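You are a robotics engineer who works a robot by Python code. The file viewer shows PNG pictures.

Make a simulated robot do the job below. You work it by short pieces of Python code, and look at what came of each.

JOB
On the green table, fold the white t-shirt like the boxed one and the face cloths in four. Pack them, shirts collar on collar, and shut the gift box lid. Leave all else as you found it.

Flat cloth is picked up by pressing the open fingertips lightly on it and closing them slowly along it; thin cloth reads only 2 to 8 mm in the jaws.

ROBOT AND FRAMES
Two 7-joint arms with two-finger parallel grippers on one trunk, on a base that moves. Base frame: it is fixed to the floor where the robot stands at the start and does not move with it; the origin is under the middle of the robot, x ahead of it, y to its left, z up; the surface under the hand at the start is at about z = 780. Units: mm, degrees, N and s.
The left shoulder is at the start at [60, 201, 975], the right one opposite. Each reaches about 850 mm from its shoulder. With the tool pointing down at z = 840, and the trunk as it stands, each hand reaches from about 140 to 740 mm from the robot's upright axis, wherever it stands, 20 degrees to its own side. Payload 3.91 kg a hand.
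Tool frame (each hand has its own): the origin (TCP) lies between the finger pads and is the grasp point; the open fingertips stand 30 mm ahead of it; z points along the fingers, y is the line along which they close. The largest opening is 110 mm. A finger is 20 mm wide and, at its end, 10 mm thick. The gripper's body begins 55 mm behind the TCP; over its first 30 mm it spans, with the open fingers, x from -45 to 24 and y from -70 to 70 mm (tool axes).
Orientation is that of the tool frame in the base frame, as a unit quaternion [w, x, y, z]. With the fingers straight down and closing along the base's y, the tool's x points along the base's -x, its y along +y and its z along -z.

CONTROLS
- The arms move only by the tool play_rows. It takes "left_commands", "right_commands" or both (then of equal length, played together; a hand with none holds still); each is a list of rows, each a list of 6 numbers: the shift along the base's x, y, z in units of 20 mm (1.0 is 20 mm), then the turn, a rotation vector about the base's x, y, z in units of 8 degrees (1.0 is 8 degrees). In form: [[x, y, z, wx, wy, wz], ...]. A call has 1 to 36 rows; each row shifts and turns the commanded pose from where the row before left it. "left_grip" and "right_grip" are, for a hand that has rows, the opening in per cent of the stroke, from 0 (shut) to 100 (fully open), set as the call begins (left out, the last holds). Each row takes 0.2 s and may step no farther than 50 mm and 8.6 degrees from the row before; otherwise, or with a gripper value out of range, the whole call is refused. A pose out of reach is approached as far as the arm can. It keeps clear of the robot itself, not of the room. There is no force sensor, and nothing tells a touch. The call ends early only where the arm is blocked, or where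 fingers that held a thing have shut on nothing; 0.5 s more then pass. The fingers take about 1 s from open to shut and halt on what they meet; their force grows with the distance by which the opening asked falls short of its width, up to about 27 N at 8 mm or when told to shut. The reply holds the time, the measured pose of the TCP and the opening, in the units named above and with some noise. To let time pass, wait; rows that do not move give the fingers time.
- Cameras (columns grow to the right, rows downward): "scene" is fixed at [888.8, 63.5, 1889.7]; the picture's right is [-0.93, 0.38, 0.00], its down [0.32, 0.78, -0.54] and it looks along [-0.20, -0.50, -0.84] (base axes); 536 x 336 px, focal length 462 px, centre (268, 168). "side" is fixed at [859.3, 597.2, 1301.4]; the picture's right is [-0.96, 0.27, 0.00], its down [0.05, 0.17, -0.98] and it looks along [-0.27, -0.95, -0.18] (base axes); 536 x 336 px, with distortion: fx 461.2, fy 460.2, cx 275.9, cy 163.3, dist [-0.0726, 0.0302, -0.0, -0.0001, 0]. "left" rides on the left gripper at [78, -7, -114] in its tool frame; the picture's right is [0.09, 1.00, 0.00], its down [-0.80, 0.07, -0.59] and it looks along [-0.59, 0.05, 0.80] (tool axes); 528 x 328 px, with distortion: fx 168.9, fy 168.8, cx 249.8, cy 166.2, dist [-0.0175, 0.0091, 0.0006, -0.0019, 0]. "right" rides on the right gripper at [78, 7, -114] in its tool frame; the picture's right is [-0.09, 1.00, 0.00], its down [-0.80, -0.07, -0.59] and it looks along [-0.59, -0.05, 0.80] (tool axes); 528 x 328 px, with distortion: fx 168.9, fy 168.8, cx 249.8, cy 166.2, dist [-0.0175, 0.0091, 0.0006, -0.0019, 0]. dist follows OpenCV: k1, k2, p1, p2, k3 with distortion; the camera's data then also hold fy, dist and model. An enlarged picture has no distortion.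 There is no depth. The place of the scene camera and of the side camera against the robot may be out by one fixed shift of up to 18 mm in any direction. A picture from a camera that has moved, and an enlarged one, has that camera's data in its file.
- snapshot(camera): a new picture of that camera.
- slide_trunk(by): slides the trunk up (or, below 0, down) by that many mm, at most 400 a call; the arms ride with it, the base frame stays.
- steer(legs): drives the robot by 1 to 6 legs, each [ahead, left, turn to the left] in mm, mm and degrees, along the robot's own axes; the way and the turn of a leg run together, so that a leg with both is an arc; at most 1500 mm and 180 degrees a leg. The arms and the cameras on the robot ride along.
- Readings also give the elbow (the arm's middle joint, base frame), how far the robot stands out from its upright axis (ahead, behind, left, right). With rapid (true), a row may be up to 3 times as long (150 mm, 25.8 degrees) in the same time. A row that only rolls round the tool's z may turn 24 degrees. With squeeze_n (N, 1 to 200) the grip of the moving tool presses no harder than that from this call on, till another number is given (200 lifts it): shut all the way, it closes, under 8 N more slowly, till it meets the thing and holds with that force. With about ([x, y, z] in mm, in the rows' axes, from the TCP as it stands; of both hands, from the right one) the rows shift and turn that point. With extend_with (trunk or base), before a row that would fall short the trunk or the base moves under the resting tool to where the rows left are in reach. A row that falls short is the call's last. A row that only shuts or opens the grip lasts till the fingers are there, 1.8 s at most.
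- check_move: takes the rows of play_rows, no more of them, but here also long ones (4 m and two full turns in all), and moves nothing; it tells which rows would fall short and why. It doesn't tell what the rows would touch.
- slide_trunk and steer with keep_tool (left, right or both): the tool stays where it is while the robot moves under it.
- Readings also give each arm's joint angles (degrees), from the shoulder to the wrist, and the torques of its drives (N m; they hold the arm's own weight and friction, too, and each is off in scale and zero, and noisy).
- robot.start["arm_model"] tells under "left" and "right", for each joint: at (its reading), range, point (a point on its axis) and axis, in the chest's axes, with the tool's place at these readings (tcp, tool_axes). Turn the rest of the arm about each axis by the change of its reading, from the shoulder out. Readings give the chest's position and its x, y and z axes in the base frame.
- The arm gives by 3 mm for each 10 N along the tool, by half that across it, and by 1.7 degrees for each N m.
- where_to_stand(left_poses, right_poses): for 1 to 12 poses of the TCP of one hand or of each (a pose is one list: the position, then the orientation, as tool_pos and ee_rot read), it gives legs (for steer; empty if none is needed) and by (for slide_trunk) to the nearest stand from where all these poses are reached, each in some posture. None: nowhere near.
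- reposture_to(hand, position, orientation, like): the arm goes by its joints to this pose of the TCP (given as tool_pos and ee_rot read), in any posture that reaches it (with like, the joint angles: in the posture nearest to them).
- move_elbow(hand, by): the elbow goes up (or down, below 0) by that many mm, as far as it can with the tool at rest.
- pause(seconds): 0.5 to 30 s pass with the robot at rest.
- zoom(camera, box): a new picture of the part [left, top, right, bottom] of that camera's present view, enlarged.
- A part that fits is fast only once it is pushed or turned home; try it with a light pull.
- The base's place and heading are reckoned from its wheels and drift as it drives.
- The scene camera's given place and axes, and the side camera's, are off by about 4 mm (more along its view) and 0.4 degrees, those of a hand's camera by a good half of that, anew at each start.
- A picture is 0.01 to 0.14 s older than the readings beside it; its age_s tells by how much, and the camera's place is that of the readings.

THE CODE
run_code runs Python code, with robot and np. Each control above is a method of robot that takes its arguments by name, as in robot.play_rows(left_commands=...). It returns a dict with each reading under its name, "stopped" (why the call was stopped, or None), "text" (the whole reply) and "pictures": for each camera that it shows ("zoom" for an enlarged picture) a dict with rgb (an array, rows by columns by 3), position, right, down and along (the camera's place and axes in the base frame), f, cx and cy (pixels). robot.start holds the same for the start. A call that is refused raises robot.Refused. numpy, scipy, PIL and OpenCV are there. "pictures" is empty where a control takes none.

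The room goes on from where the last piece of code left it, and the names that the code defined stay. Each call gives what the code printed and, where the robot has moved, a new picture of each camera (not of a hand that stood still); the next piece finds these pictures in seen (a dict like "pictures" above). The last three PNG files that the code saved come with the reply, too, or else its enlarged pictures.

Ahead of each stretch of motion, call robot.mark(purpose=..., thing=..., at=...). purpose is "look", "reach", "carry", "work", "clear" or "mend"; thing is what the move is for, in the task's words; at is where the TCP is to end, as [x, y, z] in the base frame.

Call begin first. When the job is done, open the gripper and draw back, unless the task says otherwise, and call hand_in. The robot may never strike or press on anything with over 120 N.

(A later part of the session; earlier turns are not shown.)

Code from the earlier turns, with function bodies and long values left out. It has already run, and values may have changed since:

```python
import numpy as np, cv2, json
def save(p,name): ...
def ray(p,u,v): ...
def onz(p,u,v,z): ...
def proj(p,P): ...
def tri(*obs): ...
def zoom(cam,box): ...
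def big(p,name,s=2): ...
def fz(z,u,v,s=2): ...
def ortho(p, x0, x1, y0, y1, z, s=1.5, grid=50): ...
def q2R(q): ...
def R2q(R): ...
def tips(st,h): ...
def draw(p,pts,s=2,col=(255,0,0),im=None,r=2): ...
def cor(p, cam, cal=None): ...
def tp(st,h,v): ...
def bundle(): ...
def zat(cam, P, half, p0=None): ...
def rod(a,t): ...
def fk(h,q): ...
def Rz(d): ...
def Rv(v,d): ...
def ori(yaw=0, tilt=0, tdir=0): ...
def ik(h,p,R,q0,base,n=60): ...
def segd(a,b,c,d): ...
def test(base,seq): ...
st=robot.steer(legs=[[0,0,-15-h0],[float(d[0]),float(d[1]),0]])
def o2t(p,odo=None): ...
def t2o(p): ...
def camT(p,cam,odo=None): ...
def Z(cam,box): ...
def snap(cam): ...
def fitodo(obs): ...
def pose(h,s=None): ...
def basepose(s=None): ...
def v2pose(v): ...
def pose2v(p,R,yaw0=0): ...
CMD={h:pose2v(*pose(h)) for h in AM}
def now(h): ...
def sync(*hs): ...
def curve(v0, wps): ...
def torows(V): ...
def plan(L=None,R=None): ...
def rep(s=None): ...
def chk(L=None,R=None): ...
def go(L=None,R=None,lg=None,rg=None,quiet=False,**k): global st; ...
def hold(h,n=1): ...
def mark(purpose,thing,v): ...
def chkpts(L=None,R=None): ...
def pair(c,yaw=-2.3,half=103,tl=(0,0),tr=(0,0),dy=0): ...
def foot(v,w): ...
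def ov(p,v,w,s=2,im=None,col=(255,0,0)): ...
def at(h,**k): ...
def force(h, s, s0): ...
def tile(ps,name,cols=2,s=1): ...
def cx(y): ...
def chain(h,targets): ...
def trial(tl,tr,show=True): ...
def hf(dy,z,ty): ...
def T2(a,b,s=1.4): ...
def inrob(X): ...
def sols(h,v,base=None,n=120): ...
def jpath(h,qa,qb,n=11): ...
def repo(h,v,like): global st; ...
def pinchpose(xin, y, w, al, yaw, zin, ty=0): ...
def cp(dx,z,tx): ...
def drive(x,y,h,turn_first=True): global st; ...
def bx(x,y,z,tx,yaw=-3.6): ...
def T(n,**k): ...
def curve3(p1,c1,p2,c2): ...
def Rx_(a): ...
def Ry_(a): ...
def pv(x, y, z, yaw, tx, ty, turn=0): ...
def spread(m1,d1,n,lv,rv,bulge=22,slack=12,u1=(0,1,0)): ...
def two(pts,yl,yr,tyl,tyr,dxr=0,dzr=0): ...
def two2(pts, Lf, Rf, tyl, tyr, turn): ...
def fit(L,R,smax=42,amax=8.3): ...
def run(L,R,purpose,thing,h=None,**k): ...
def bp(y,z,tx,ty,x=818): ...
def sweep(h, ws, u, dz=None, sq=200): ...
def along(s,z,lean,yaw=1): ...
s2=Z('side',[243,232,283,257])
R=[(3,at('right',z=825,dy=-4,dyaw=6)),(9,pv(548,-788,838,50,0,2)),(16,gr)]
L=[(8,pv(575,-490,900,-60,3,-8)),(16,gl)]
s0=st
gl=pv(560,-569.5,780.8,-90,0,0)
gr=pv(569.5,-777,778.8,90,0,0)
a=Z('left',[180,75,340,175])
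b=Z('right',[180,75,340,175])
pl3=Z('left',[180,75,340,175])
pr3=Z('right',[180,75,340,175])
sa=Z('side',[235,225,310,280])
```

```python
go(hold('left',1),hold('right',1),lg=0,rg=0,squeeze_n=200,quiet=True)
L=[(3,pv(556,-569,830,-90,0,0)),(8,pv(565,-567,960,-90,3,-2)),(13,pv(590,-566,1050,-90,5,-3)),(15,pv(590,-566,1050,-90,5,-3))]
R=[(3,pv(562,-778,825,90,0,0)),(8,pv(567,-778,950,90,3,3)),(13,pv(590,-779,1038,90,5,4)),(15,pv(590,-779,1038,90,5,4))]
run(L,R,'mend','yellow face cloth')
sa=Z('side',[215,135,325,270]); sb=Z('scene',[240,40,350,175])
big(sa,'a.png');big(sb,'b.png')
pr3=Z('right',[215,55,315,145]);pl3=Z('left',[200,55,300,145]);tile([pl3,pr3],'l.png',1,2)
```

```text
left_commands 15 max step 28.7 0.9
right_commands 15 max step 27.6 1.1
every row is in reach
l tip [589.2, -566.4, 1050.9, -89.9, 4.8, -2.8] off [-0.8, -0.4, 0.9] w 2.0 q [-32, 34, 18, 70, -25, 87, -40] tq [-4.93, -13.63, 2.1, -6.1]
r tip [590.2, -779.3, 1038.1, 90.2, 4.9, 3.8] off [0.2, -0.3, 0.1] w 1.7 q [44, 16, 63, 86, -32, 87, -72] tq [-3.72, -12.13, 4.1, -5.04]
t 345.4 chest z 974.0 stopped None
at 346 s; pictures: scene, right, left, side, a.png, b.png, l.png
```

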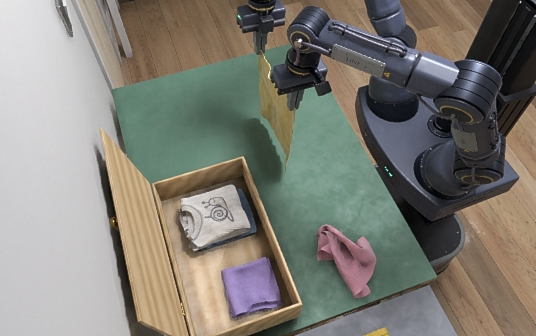

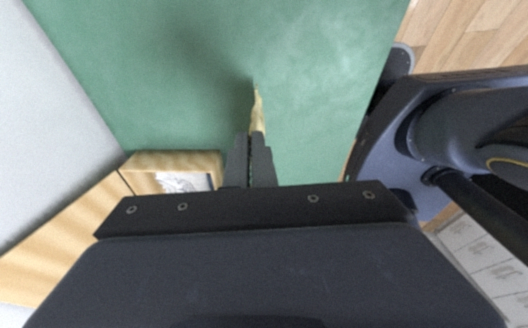

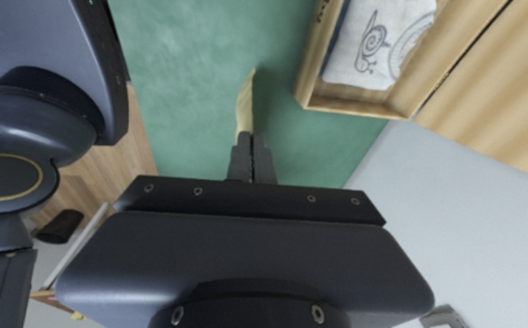

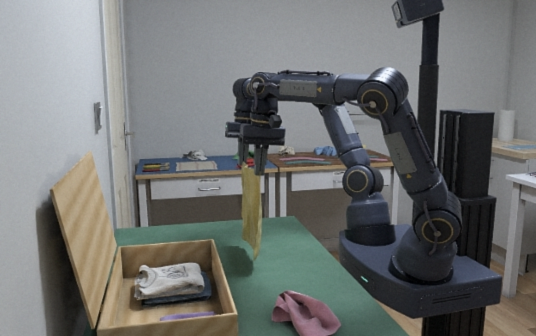

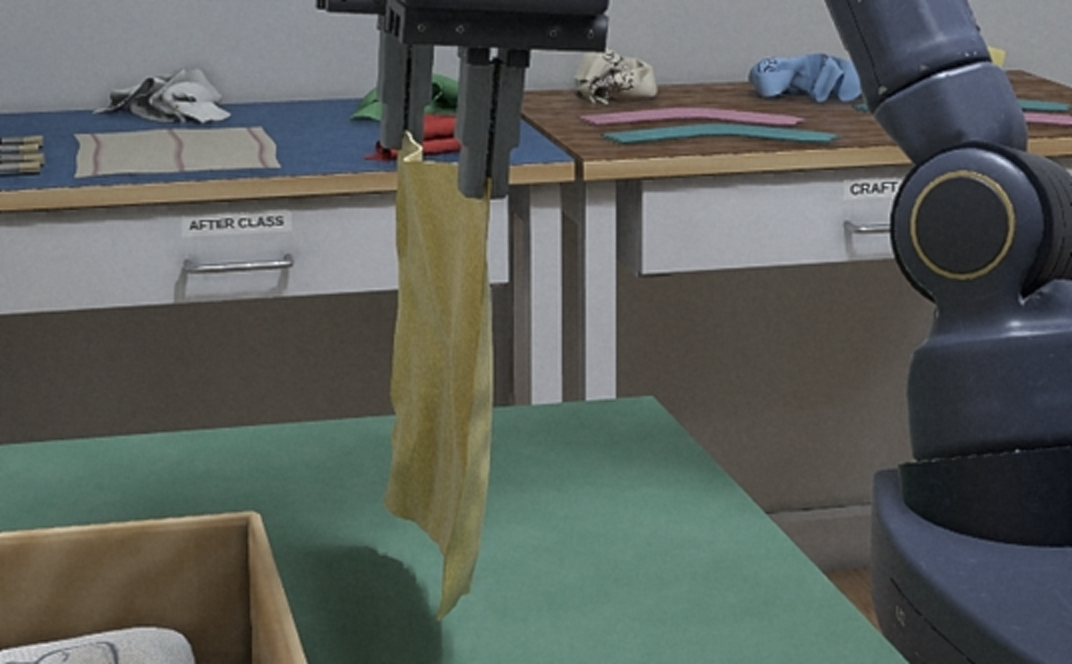

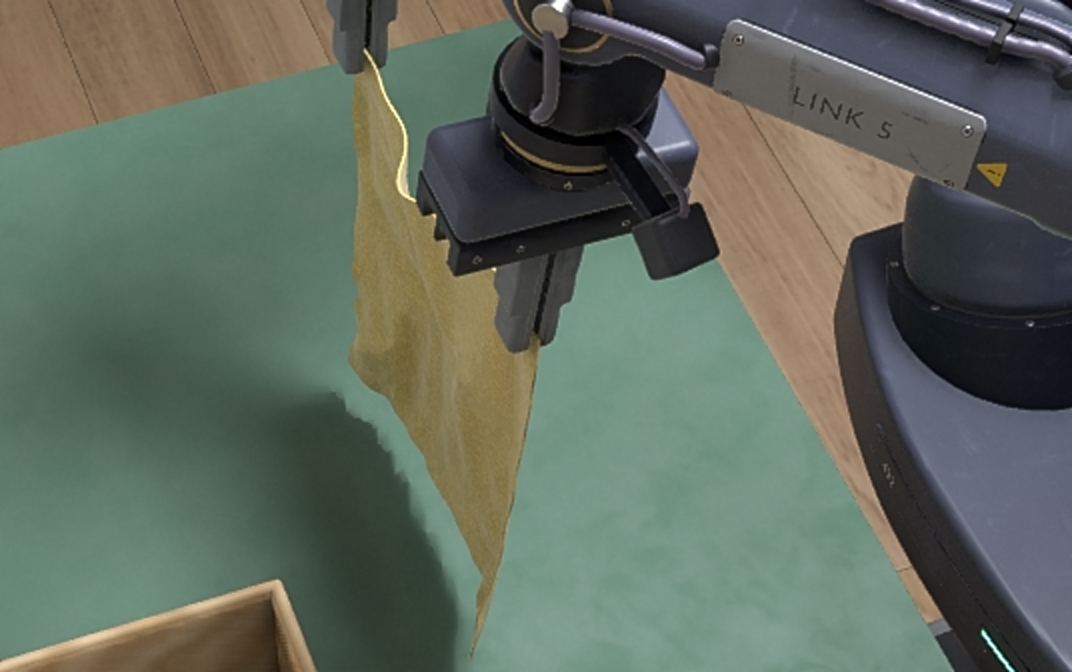

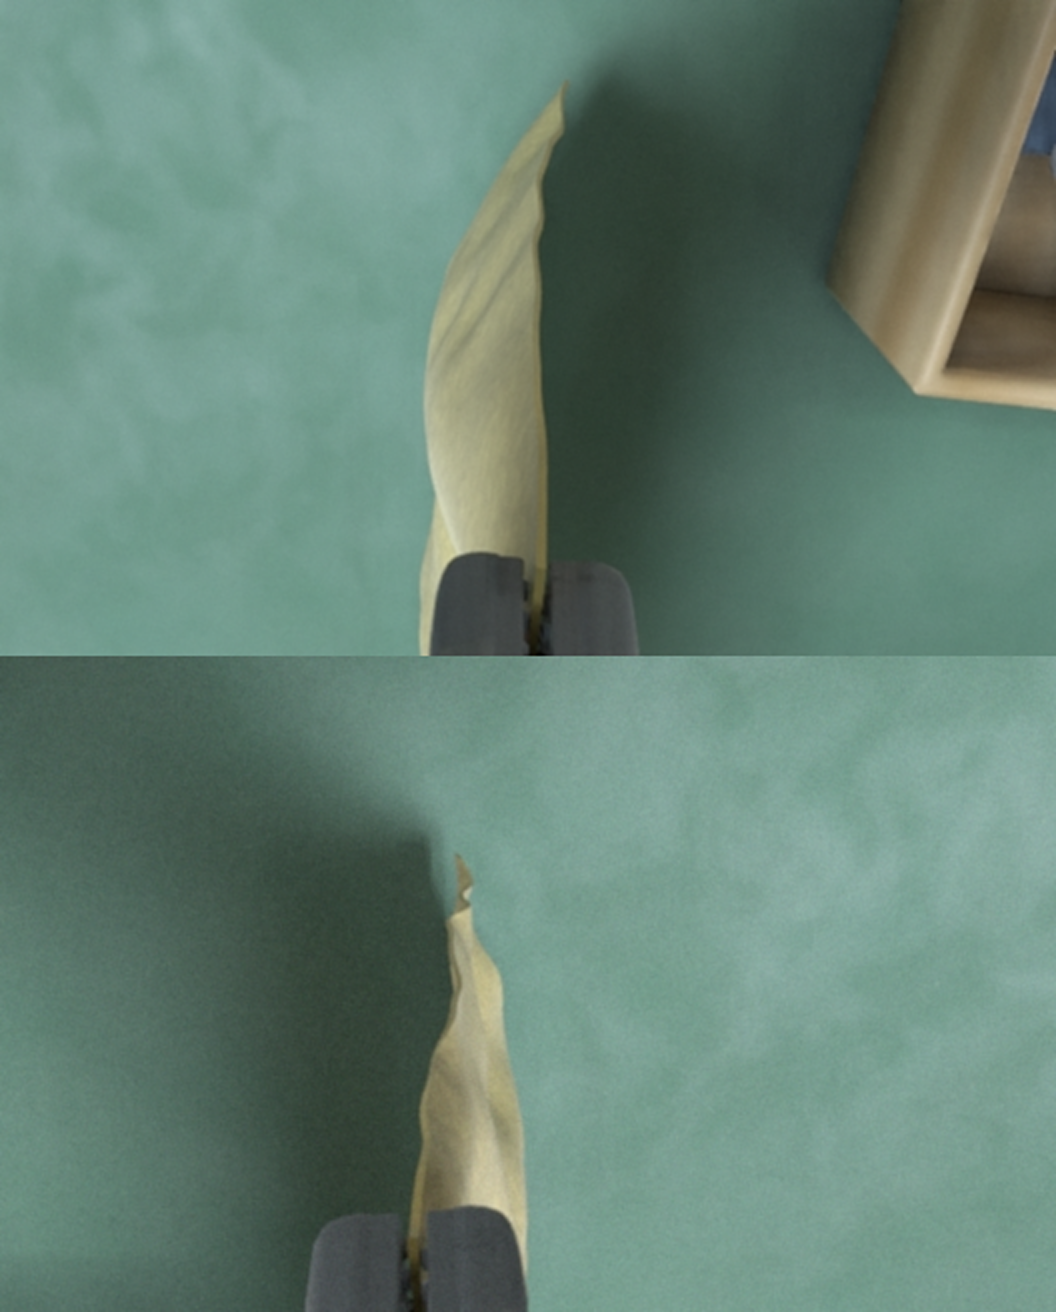

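```python
C=T('C',sa=(440,620),sb=(471,657),pl3=(567,80))
for z in(828,820,812):
    P=onz(*fz(pr3,457,197),z);print(P.round(),[((proj(p,P)+.5)*2).round() for p in(sa,sb)])
T('D',pr3=(457,197),sb=(357,315));T('mid',sa=(386,505),sb=(349,360))
```

```text
C [620.0, -540.0, 817.0] [2.2, 3.0, 5.2]
[ 596. -778.  828.] [array([398., 464.]), array([360., 326.])]
[ 596. -776.  820.] [array([398., 477.]), array([360., 337.])]
[ 597. -774.  812.] [array([398., 490.]), array([361., 348.])]
D [596.0, -780.0, 836.0] [0.4, 0.4]
mid [604.0, -776.0, 801.0] [0.3, 0.3]
at 346 s; pictures: none, as the robot has not moved
```

```python
L,R=two([(3,586,1028,2),(6,555,990,3),(11,485,930,4),(16,420,890,4)],-565,-780,-3,4)
run(L,R,'work','yellow face cloth')
sa=Z('side',[230,190,340,280]); sb=Z('scene',[240,80,360,190])
big(sa,'a.png');big(sb,'b.png')
pl=snap('left');pr=snap('right');tile([pl,pr],'l.png',1,2)
```

```text
left_commands 16 max step 19.4 1.3
right_commands 16 max step 19.4 1.3
every row is in reach
l tip [418.7, -565.2, 891.5, -89.9, 4.1, -2.9] off [-1.3, -0.2, 1.5] w 2.0 q [-39, 26, 19, 117, -26, 54, -15] tq [-2.72, -8.97, 1.8, -5.79]
r tip [419.0, -779.5, 890.0, 90.1, 3.7, 4.1] off [-1.0, 0.5, 0.0] w 1.7 q [62, -18, 46, 133, -2, 51, -106] tq [-1.05, -3.62, 1.05, -5.3]
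t 350.5 chest z 974.2 stopped None
at 351 s; pictures: scene, right, left, side, a.png, b.png, l.png
```

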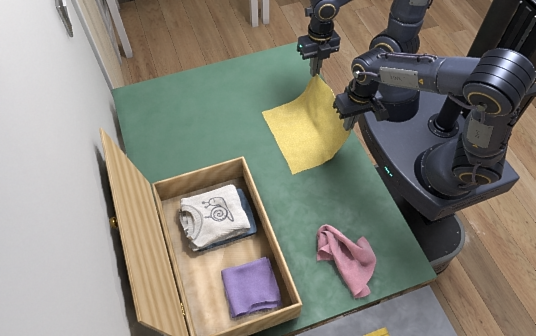

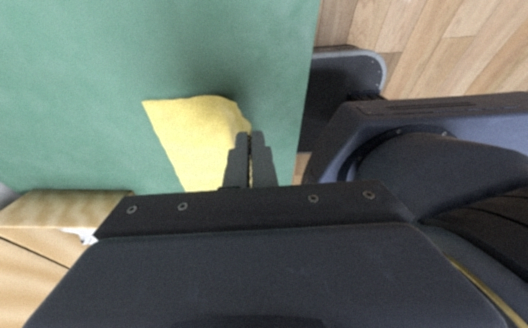

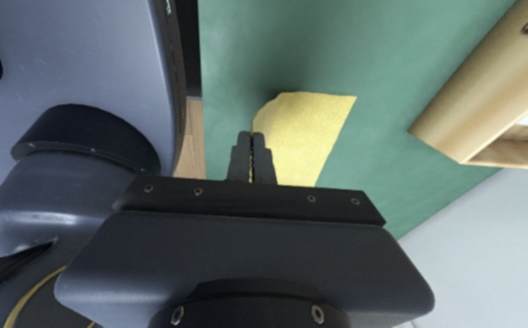

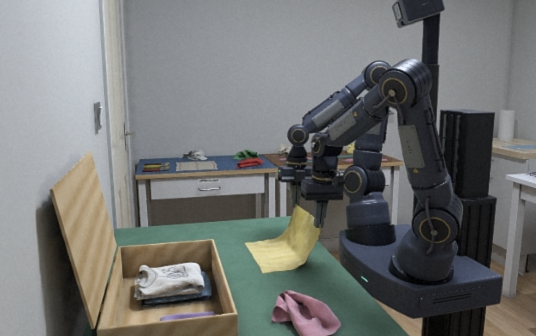

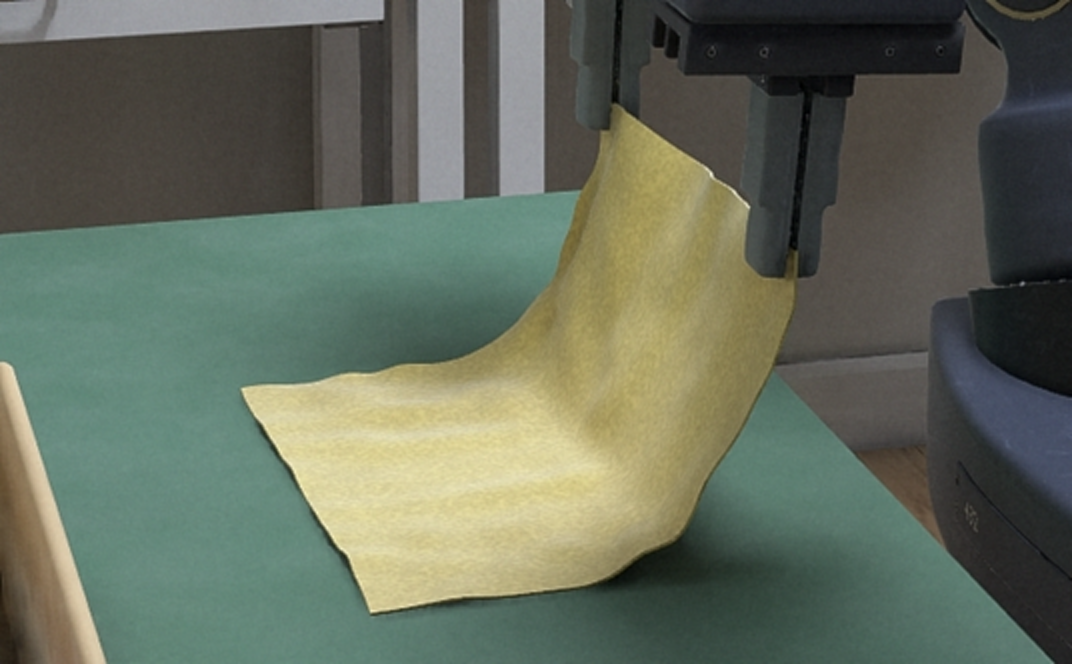

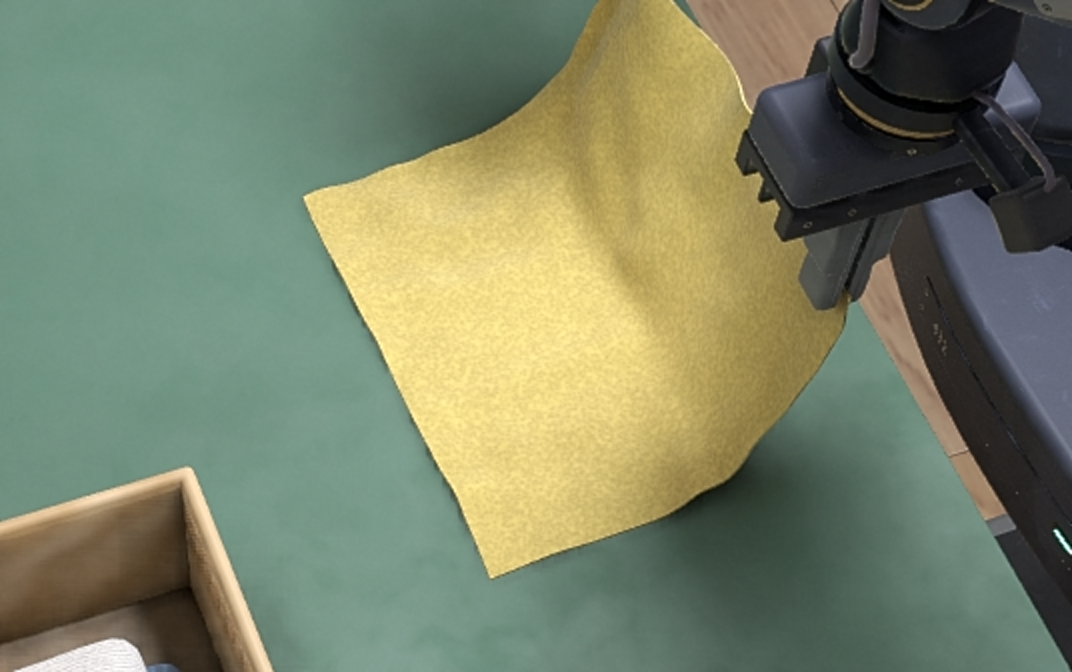

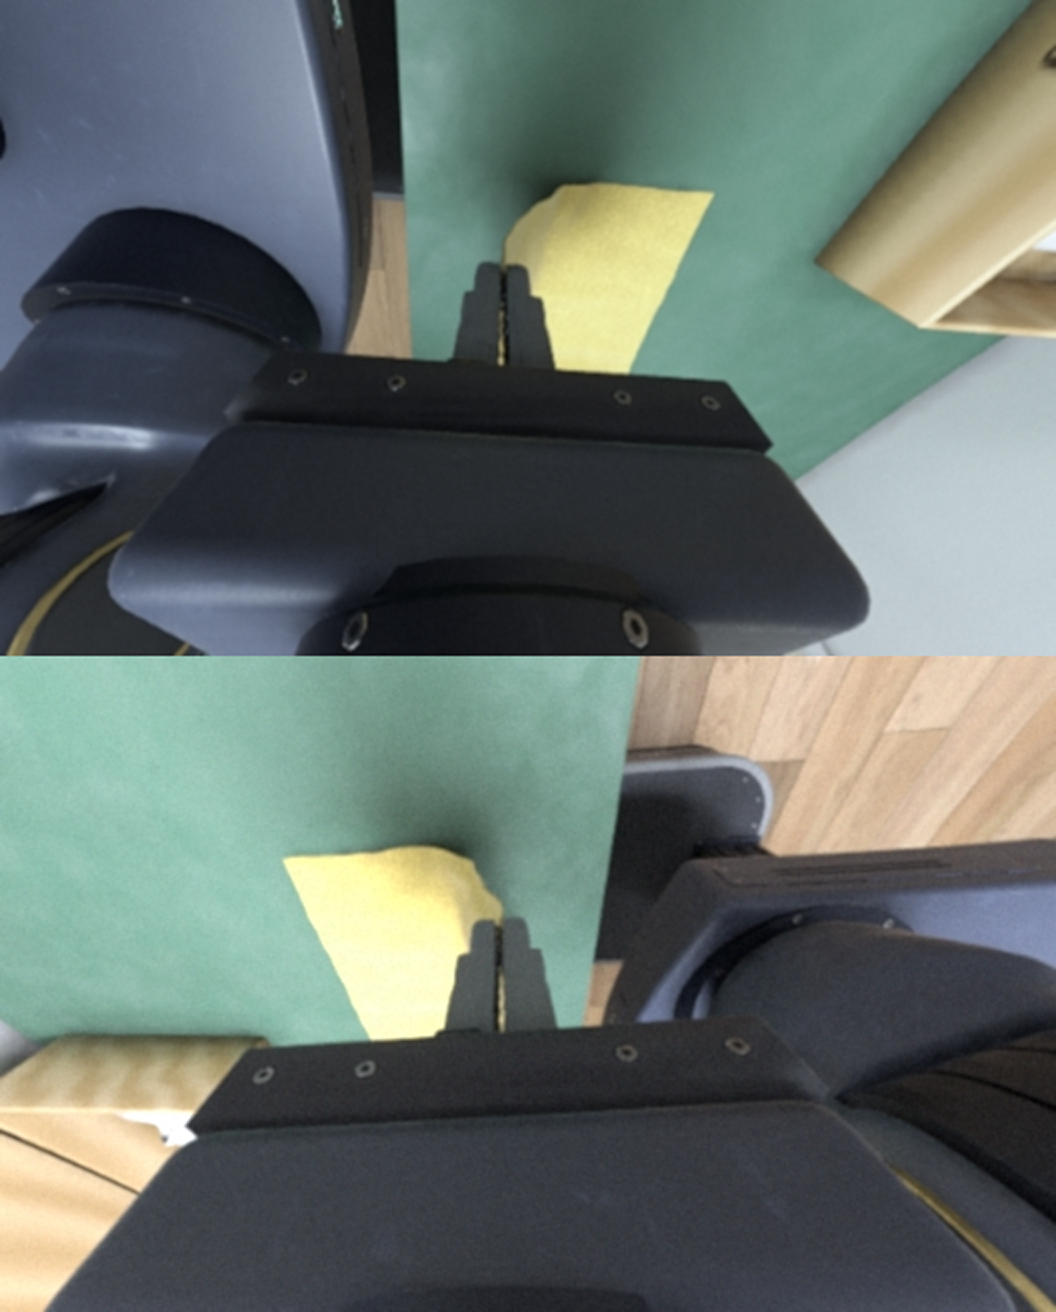

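```python
C=T('C',sa=(371,613),sb=(491,578),pl=(714,194)); D=T('D',sa=(242,388),sb=(304,197),pr=(283,203));print(np.linalg.norm(C-D))
mid=(C+D)/2;turn=np.degrees(np.arctan2(D[0]-C[0],C[1]-D[1]));print(turn)
L,R=two2([(5,-95,882,-8,.5),(10,-35,842,-20,.9),(14,0,796,-28,1)],(C[0]-14,mid[1]+108),(D[0]-14,mid[1]-107),-3,4,turn)
run(L,R,'work','yellow face cloth')
sa=Z('side',[230,215,320,280]); big(sa,'a.png')
pl2=Z('left',[150,75,330,185]);pr2=Z('right',[180,75,360,185]);tile([pl2,pr2],'l.png',1,2)
```

```text
C [587.0, -545.0, 778.0] [0.7, 0.5, 1.1]
D [584.0, -787.0, 780.0] [1.0, 0.3, 0.8]
242.22625001038693
-0.699951503382678
left_commands 14 max step 18.8 2.8
right_commands 14 max step 18.7 2.8
every row is in reach
l tip [571.9, -558.3, 796.7, -89.8, -28.0, -2.5] off [-1.5, -0.2, 0.7] w 2.0 q [-16, 62, 17, 72, -15, 81, -49] tq [-6.68, -19.15, 3.09, -4.22]
r tip [569.3, -773.7, 795.2, 88.2, -27.5, 4.3] off [-1.1, -0.5, -0.8] w 1.7 q [34, 52, 45, 86, -43, 90, -62] tq [-6.47, -18.36, 5.87, -2.37]
t 354.4 chest z 974.6 stopped None
at 354 s; pictures: scene, right, left, side, a.png, l.png
```

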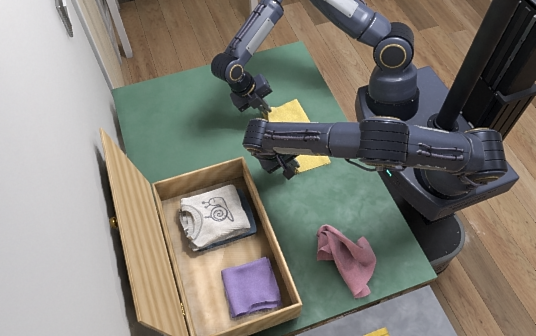

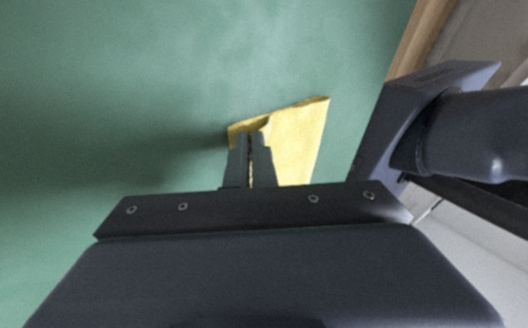

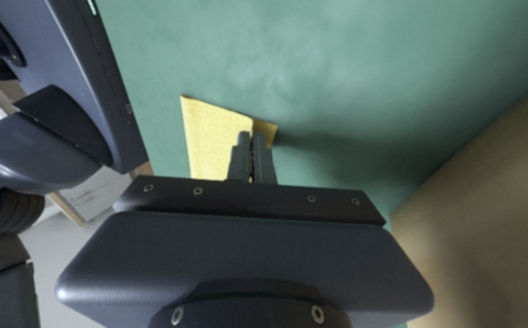

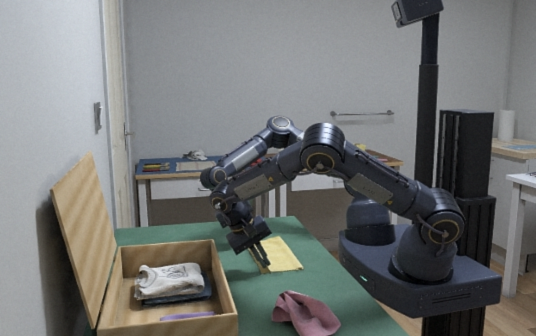

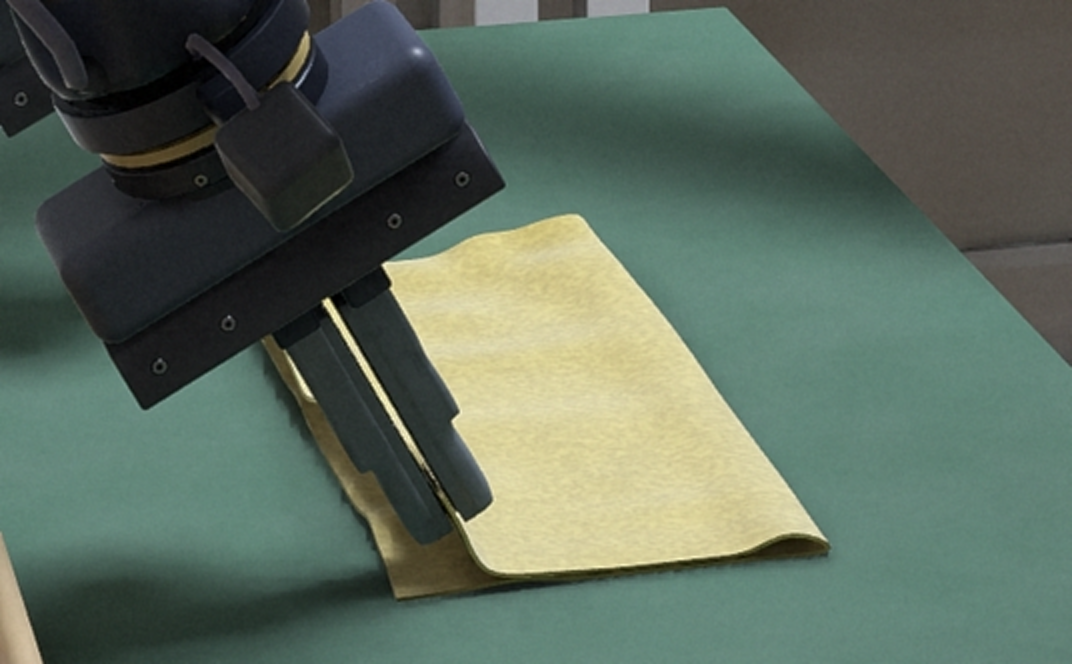

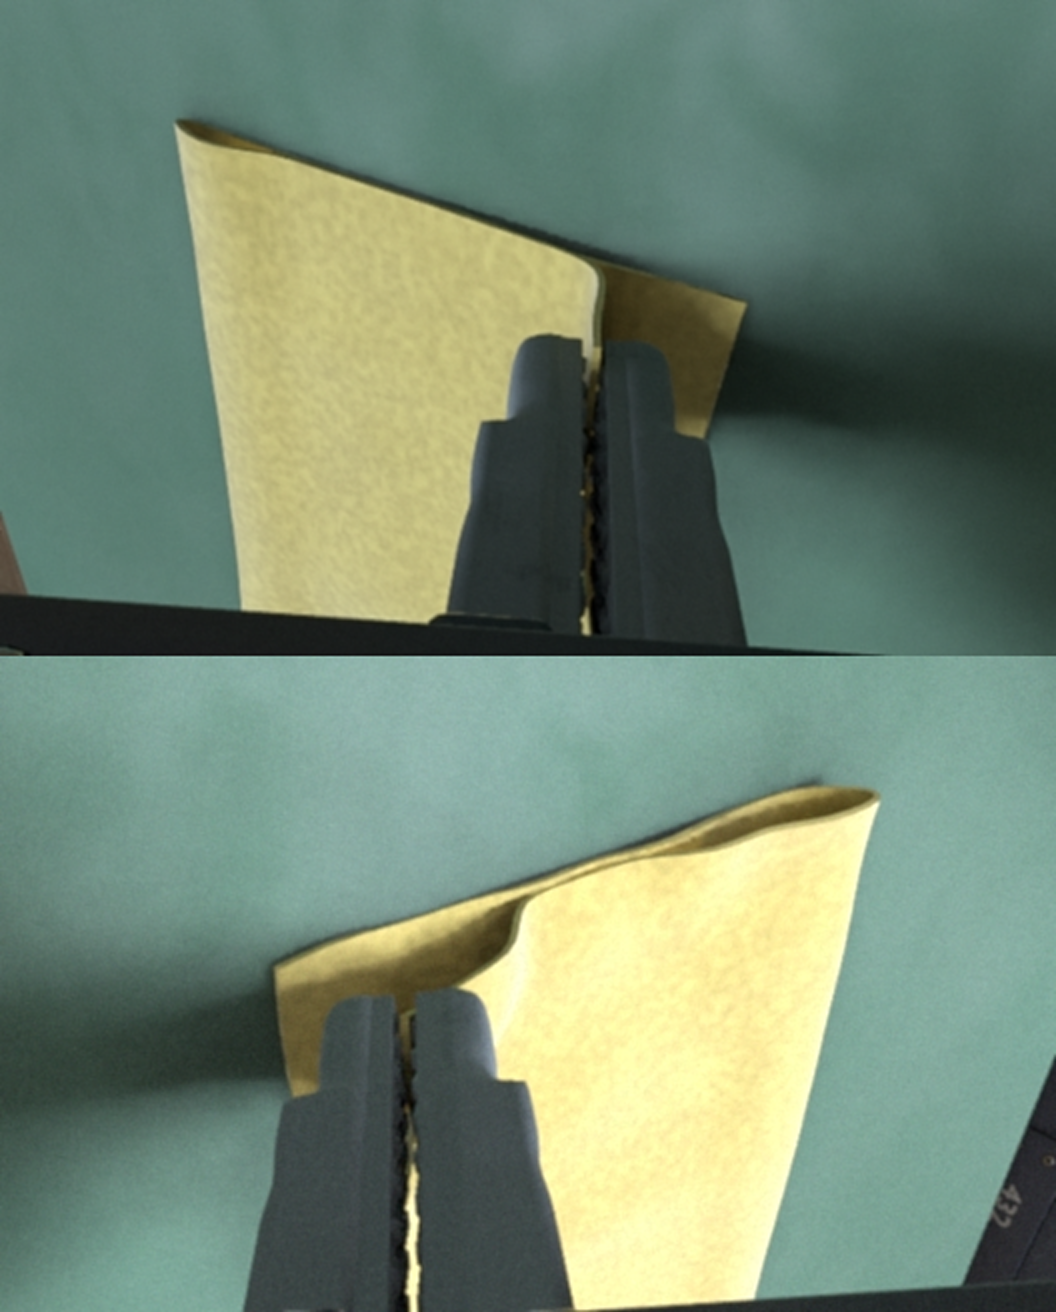

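```python
l1=at('left',dz=-2);r1=at('right',dz=-2)
mark('clear','yellow face cloth',at('left',dx=25,dz=20))
go([(2,l1)],[(2,r1)],lg=18,rg=18,quiet=True)
L=[(3,pv(586,-558,791,-90,-16,-3)),(5,pv(602,-558,791,-90,-7,-3)),(7,pv(608,-552,815,-86,-2,-3))]
R=[(3,pv(583,-773,791,90,-16,4)),(5,pv(599,-773,791,90,-7,4)),(7,pv(603,-774,815,84,-2,4))]
g2=pv(526,-771,815,0,0,3,-.5)
L+=[(12,pv(600,-470,905,-55,4,-10)),(19,np.array([580,-345,950,-20,10,-20.]))]
R+=[(12,pv(568,-774,842,48,0,3)),(19,g2)]
run(L,R,'reach','yellow face cloth',lg=22,rg=22)
sa=Z('side',[230,215,320,280]); big(sa,'a.png')
pr2=Z('right',[160,50,360,175]);big(pr2,'r.png')
big(ortho(snap('right'),430,610,-820,-510,783,3),'o.png',1)
```

```text
left_commands 21 max step 29.3 7.4
right_commands 21 max step 14.0 8.2
every row is in reach
l tip [578.8, -344.3, 951.1, -19.9, 10.1, -19.8] off [-1.2, 0.7, 1.1] w 21.8 q [-3, 8, 0, 107, -1, 55, -18] tq [-3.75, -8.18, 1.96, -6.33]
r tip [525.3, -770.1, 814.6, -0.4, 0.3, 3.0] off [-0.7, 0.9, -0.4] w 21.8 q [37, 22, 38, 119, -41, 50, 27] tq [-4.19, -12.43, 3.43, -3.44]
t 360.2 chest z 973.8 stopped None
at 360 s; pictures: scene, right, left, side, a.png, r.png, o.png
```

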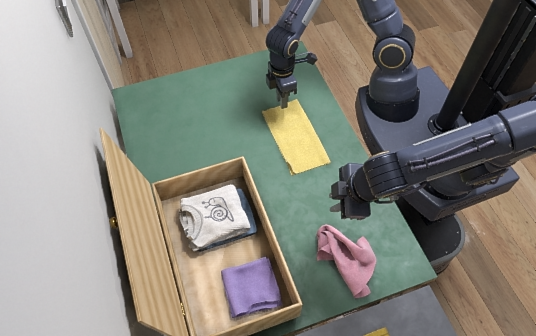

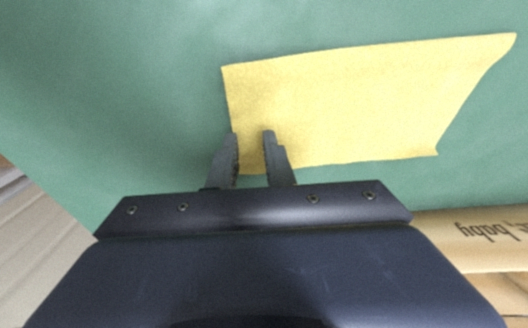

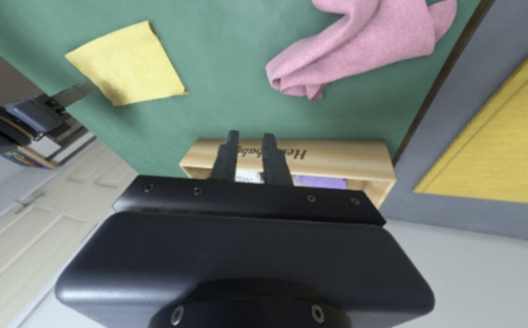

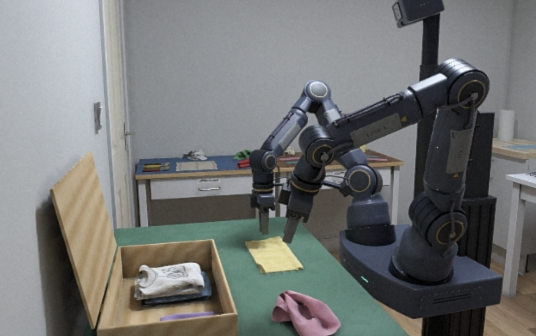

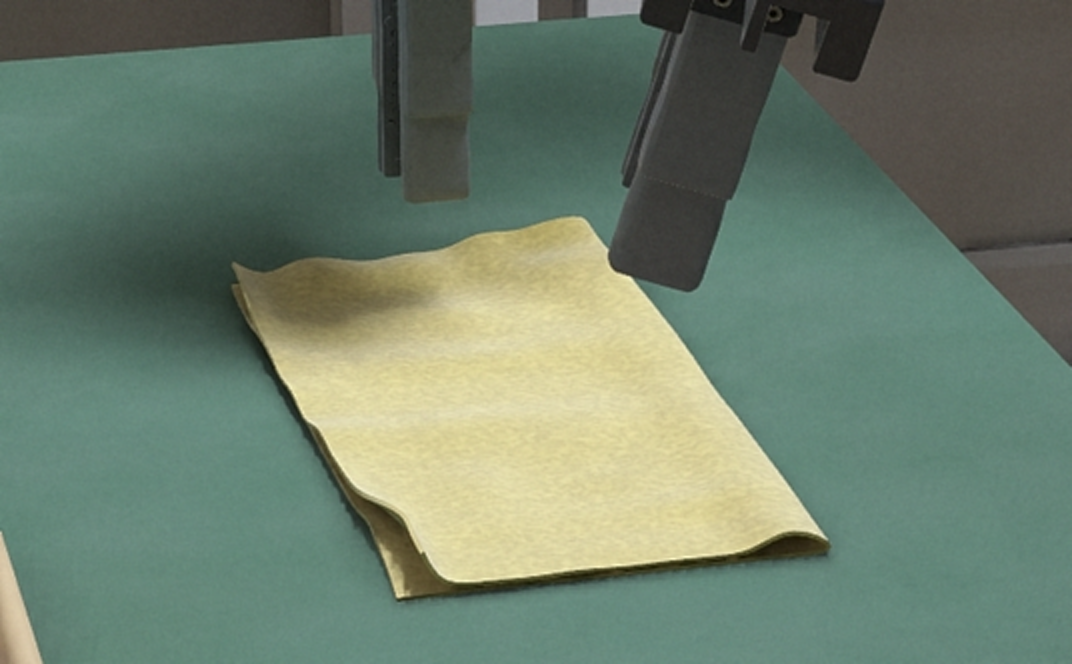

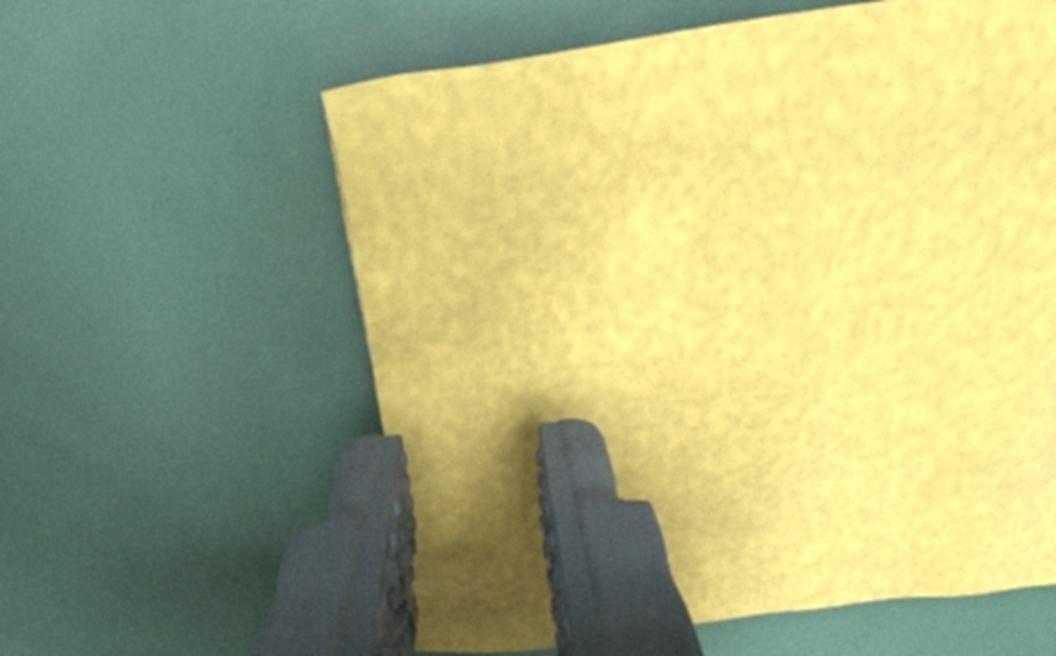

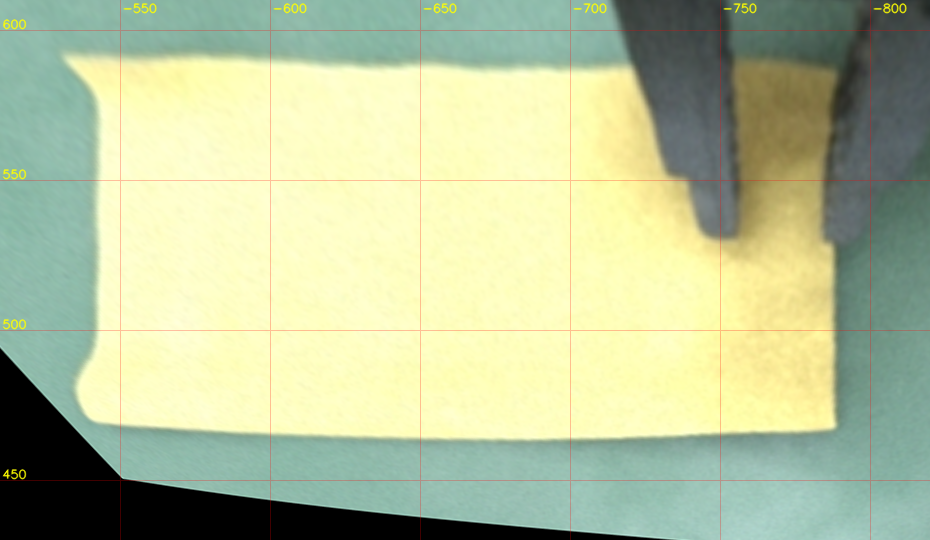

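```python
s0=st
g=pv(526,-772,778.3,0,0,3,0)
mark('reach','yellow face cloth',g)
go(None,[(5,g)],rg=40); print(force('right',st,s0))
pr2=Z('right',[180,75,340,175])
go(None,hold('right',2),rg=0,squeeze_n=7.8)
go(None,hold('right',1),rg=0,squeeze_n=200)
pr3=Z('right',[180,65,340,165]); tile([pr2,pr3],'r2.png',1,2)
sa=Z('side',[230,215,320,280]); big(sa,'a.png')
sb=Z('scene',[255,90,345,180]); big(sb,'b.png')
```

```text
l tip [578.7, -344.3, 951.3, -19.9, 10.1, -19.8] off [-1.3, 0.7, 1.3] w 21.8 q [-3, 8, 0, 107, -1, 55, -18] tq [-3.31, -8.21, 1.9, -5.83]
r tip [525.9, -772.1, 781.0, 0.1, 0.2, 2.8] off [-0.1, -0.1, 2.7] w 39.8 q [36, 27, 34, 120, -47, 46, 30] tq [-4.03, -8.77, 2.23, -1.8]
t 361.5 chest z 974.1 stopped None
[-1.  -2.5 12. ]
l tip [578.9, -344.3, 951.0, -20.0, 10.0, -19.9] off [-1.1, 0.7, 1.0] w 21.8 q [-3, 8, 0, 107, -1, 55, -18] tq [-3.51, -8.78, 1.99, -5.97]
r tip [526.4, -770.3, 781.2, 0.4, 0.2, 3.3] off [0.4, 1.7, 2.9] w 10.5 q [36, 27, 34, 119, -46, 46, 30] tq [-2.66, -10.99, 1.64, -1.96]
t 364.9 chest z 973.8 stopped None
l tip [578.9, -344.3, 951.1, -20.0, 10.0, -19.9] off [-1.1, 0.7, 1.1] w 21.8 q [-3, 8, 0, 107, -1, 55, -18] tq [-3.51, -8.77, 2.03, -6.09]
r tip [526.4, -770.6, 781.2, 0.1, 0.2, 3.3] off [0.4, 1.4, 2.9] w 9.5 q [36, 27, 34, 119, -46, 46, 30] tq [-2.22, -11.01, 1.77, -2.01]
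t 365.8 chest z 973.8 stopped None
at 366 s; pictures: scene, right, side, r2.png, a.png, b.png
```

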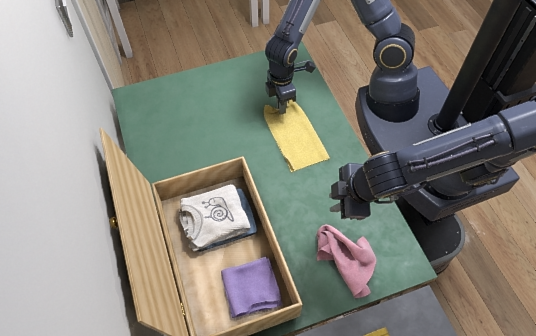

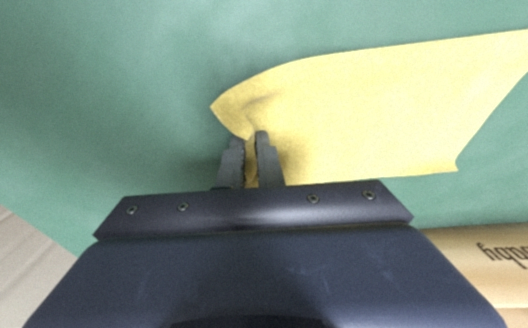

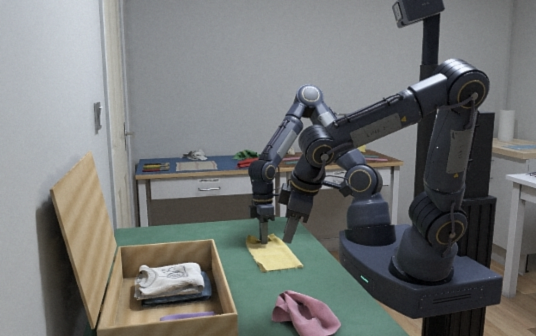

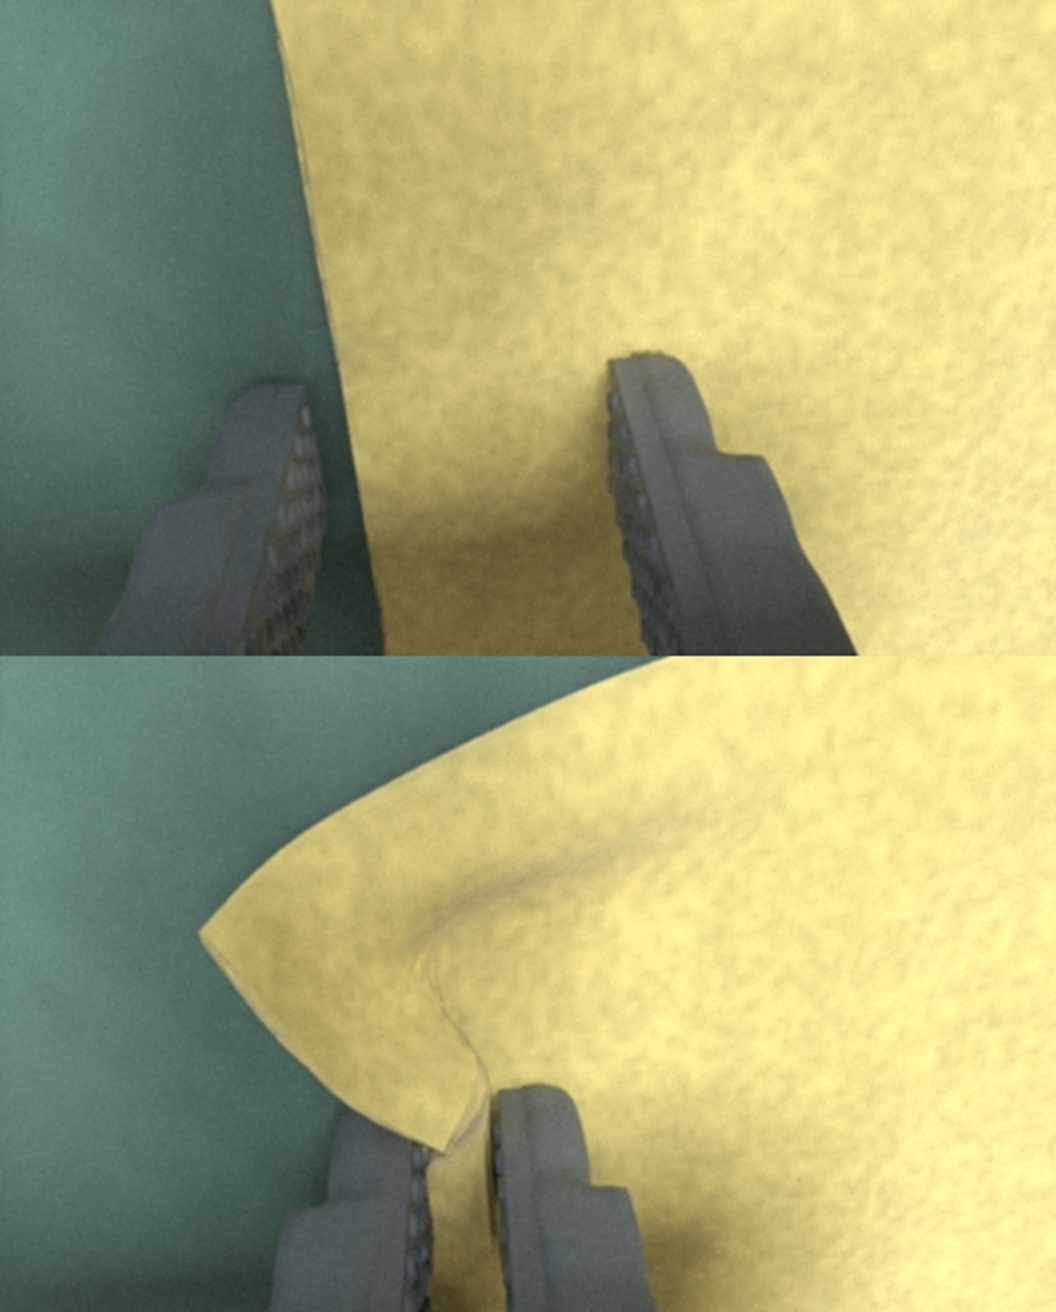

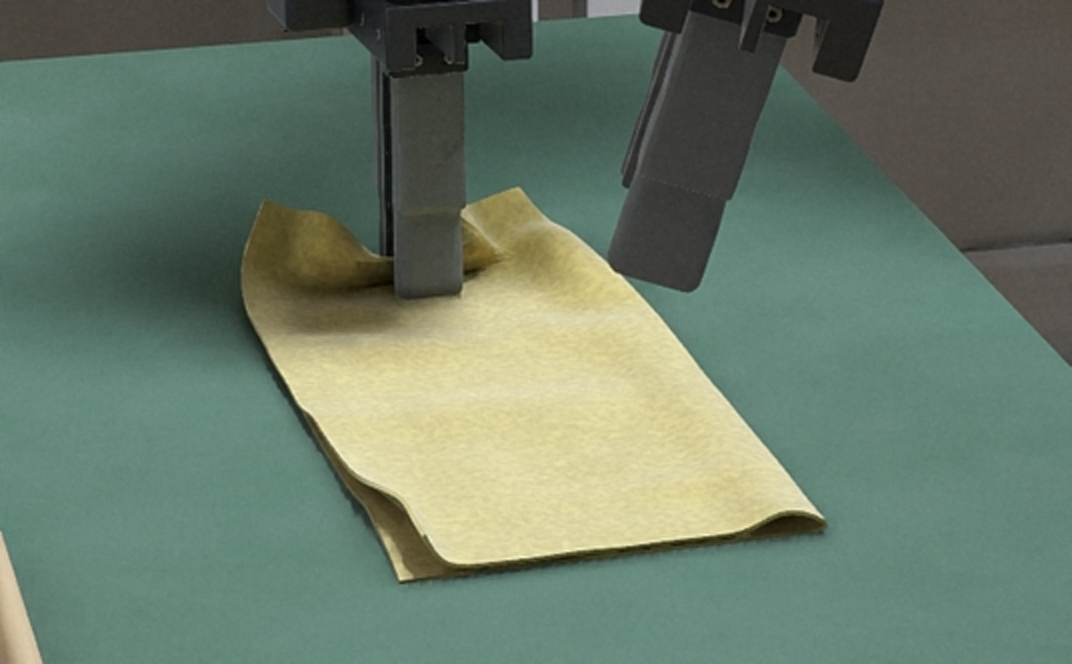

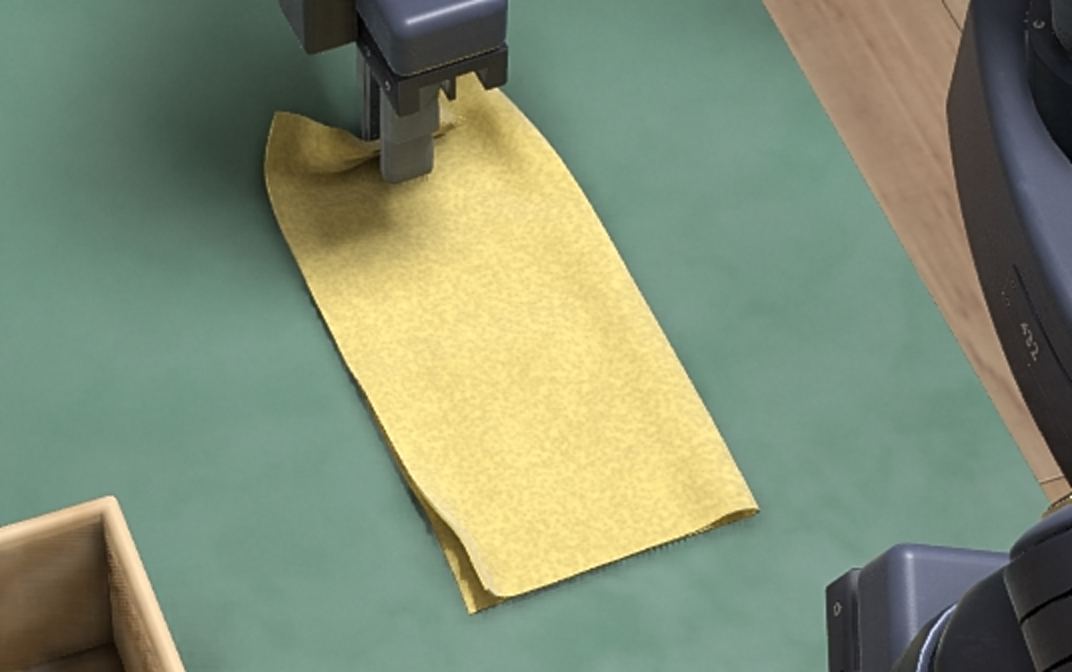

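```python
N=T('near',sb=(759,511),sa=(826,525));F=T('far',sb=(471,613),sa=(401,581))
M=(N+F)/2;g0=CMD['right'].copy(); u=(M-g0[:3])[:2];Ln=np.linalg.norm(u);u/=Ln;print(M,Ln)
def along(s,z,lean,yaw=-.5): return pv(g0[0]+u[0]*s,g0[1]+u[1]*s,z,0,0,lean,yaw)
R=[(2,along(5,796,2)),(4,along(14,815,0))]
run(None,R,'work','yellow face cloth')
pr3=Z('right',[180,65,340,195]); big(pr3,'r2.png')
sa=Z('side',[238,215,298,258]); big(sa,'a.png')
sb=Z('scene',[255,85,310,130]); big(sb,'b.png')
```

```text
near [465.0, -554.0, 779.0] [0.1, 0.1]
far [587.0, -554.0, 777.0] [0.0, 0.0]
[ 526.09036911 -553.99805437  777.92568871] 218.00196435807717
right_commands 4 max step 12.4 1.1
every row is in reach
l tip [579.0, -344.5, 951.1, -19.9, 10.1, -19.8] off [-1.0, 0.5, 1.1] w 21.8 q [-3, 8, 0, 107, -1, 55, -18] tq [-3.49, -8.84, 1.99, -6.09]
r tip [525.2, -758.3, 814.2, -0.4, 0.2, -0.1] off [-0.8, -0.3, -0.8] w 9.2 q [31, 23, 35, 119, -44, 52, 33] tq [-3.9, -12.61, 3.31, -3.39]
t 367.7 chest z 973.8 stopped None
at 368 s; pictures: scene, right, side, r2.png, a.png, b.png
```

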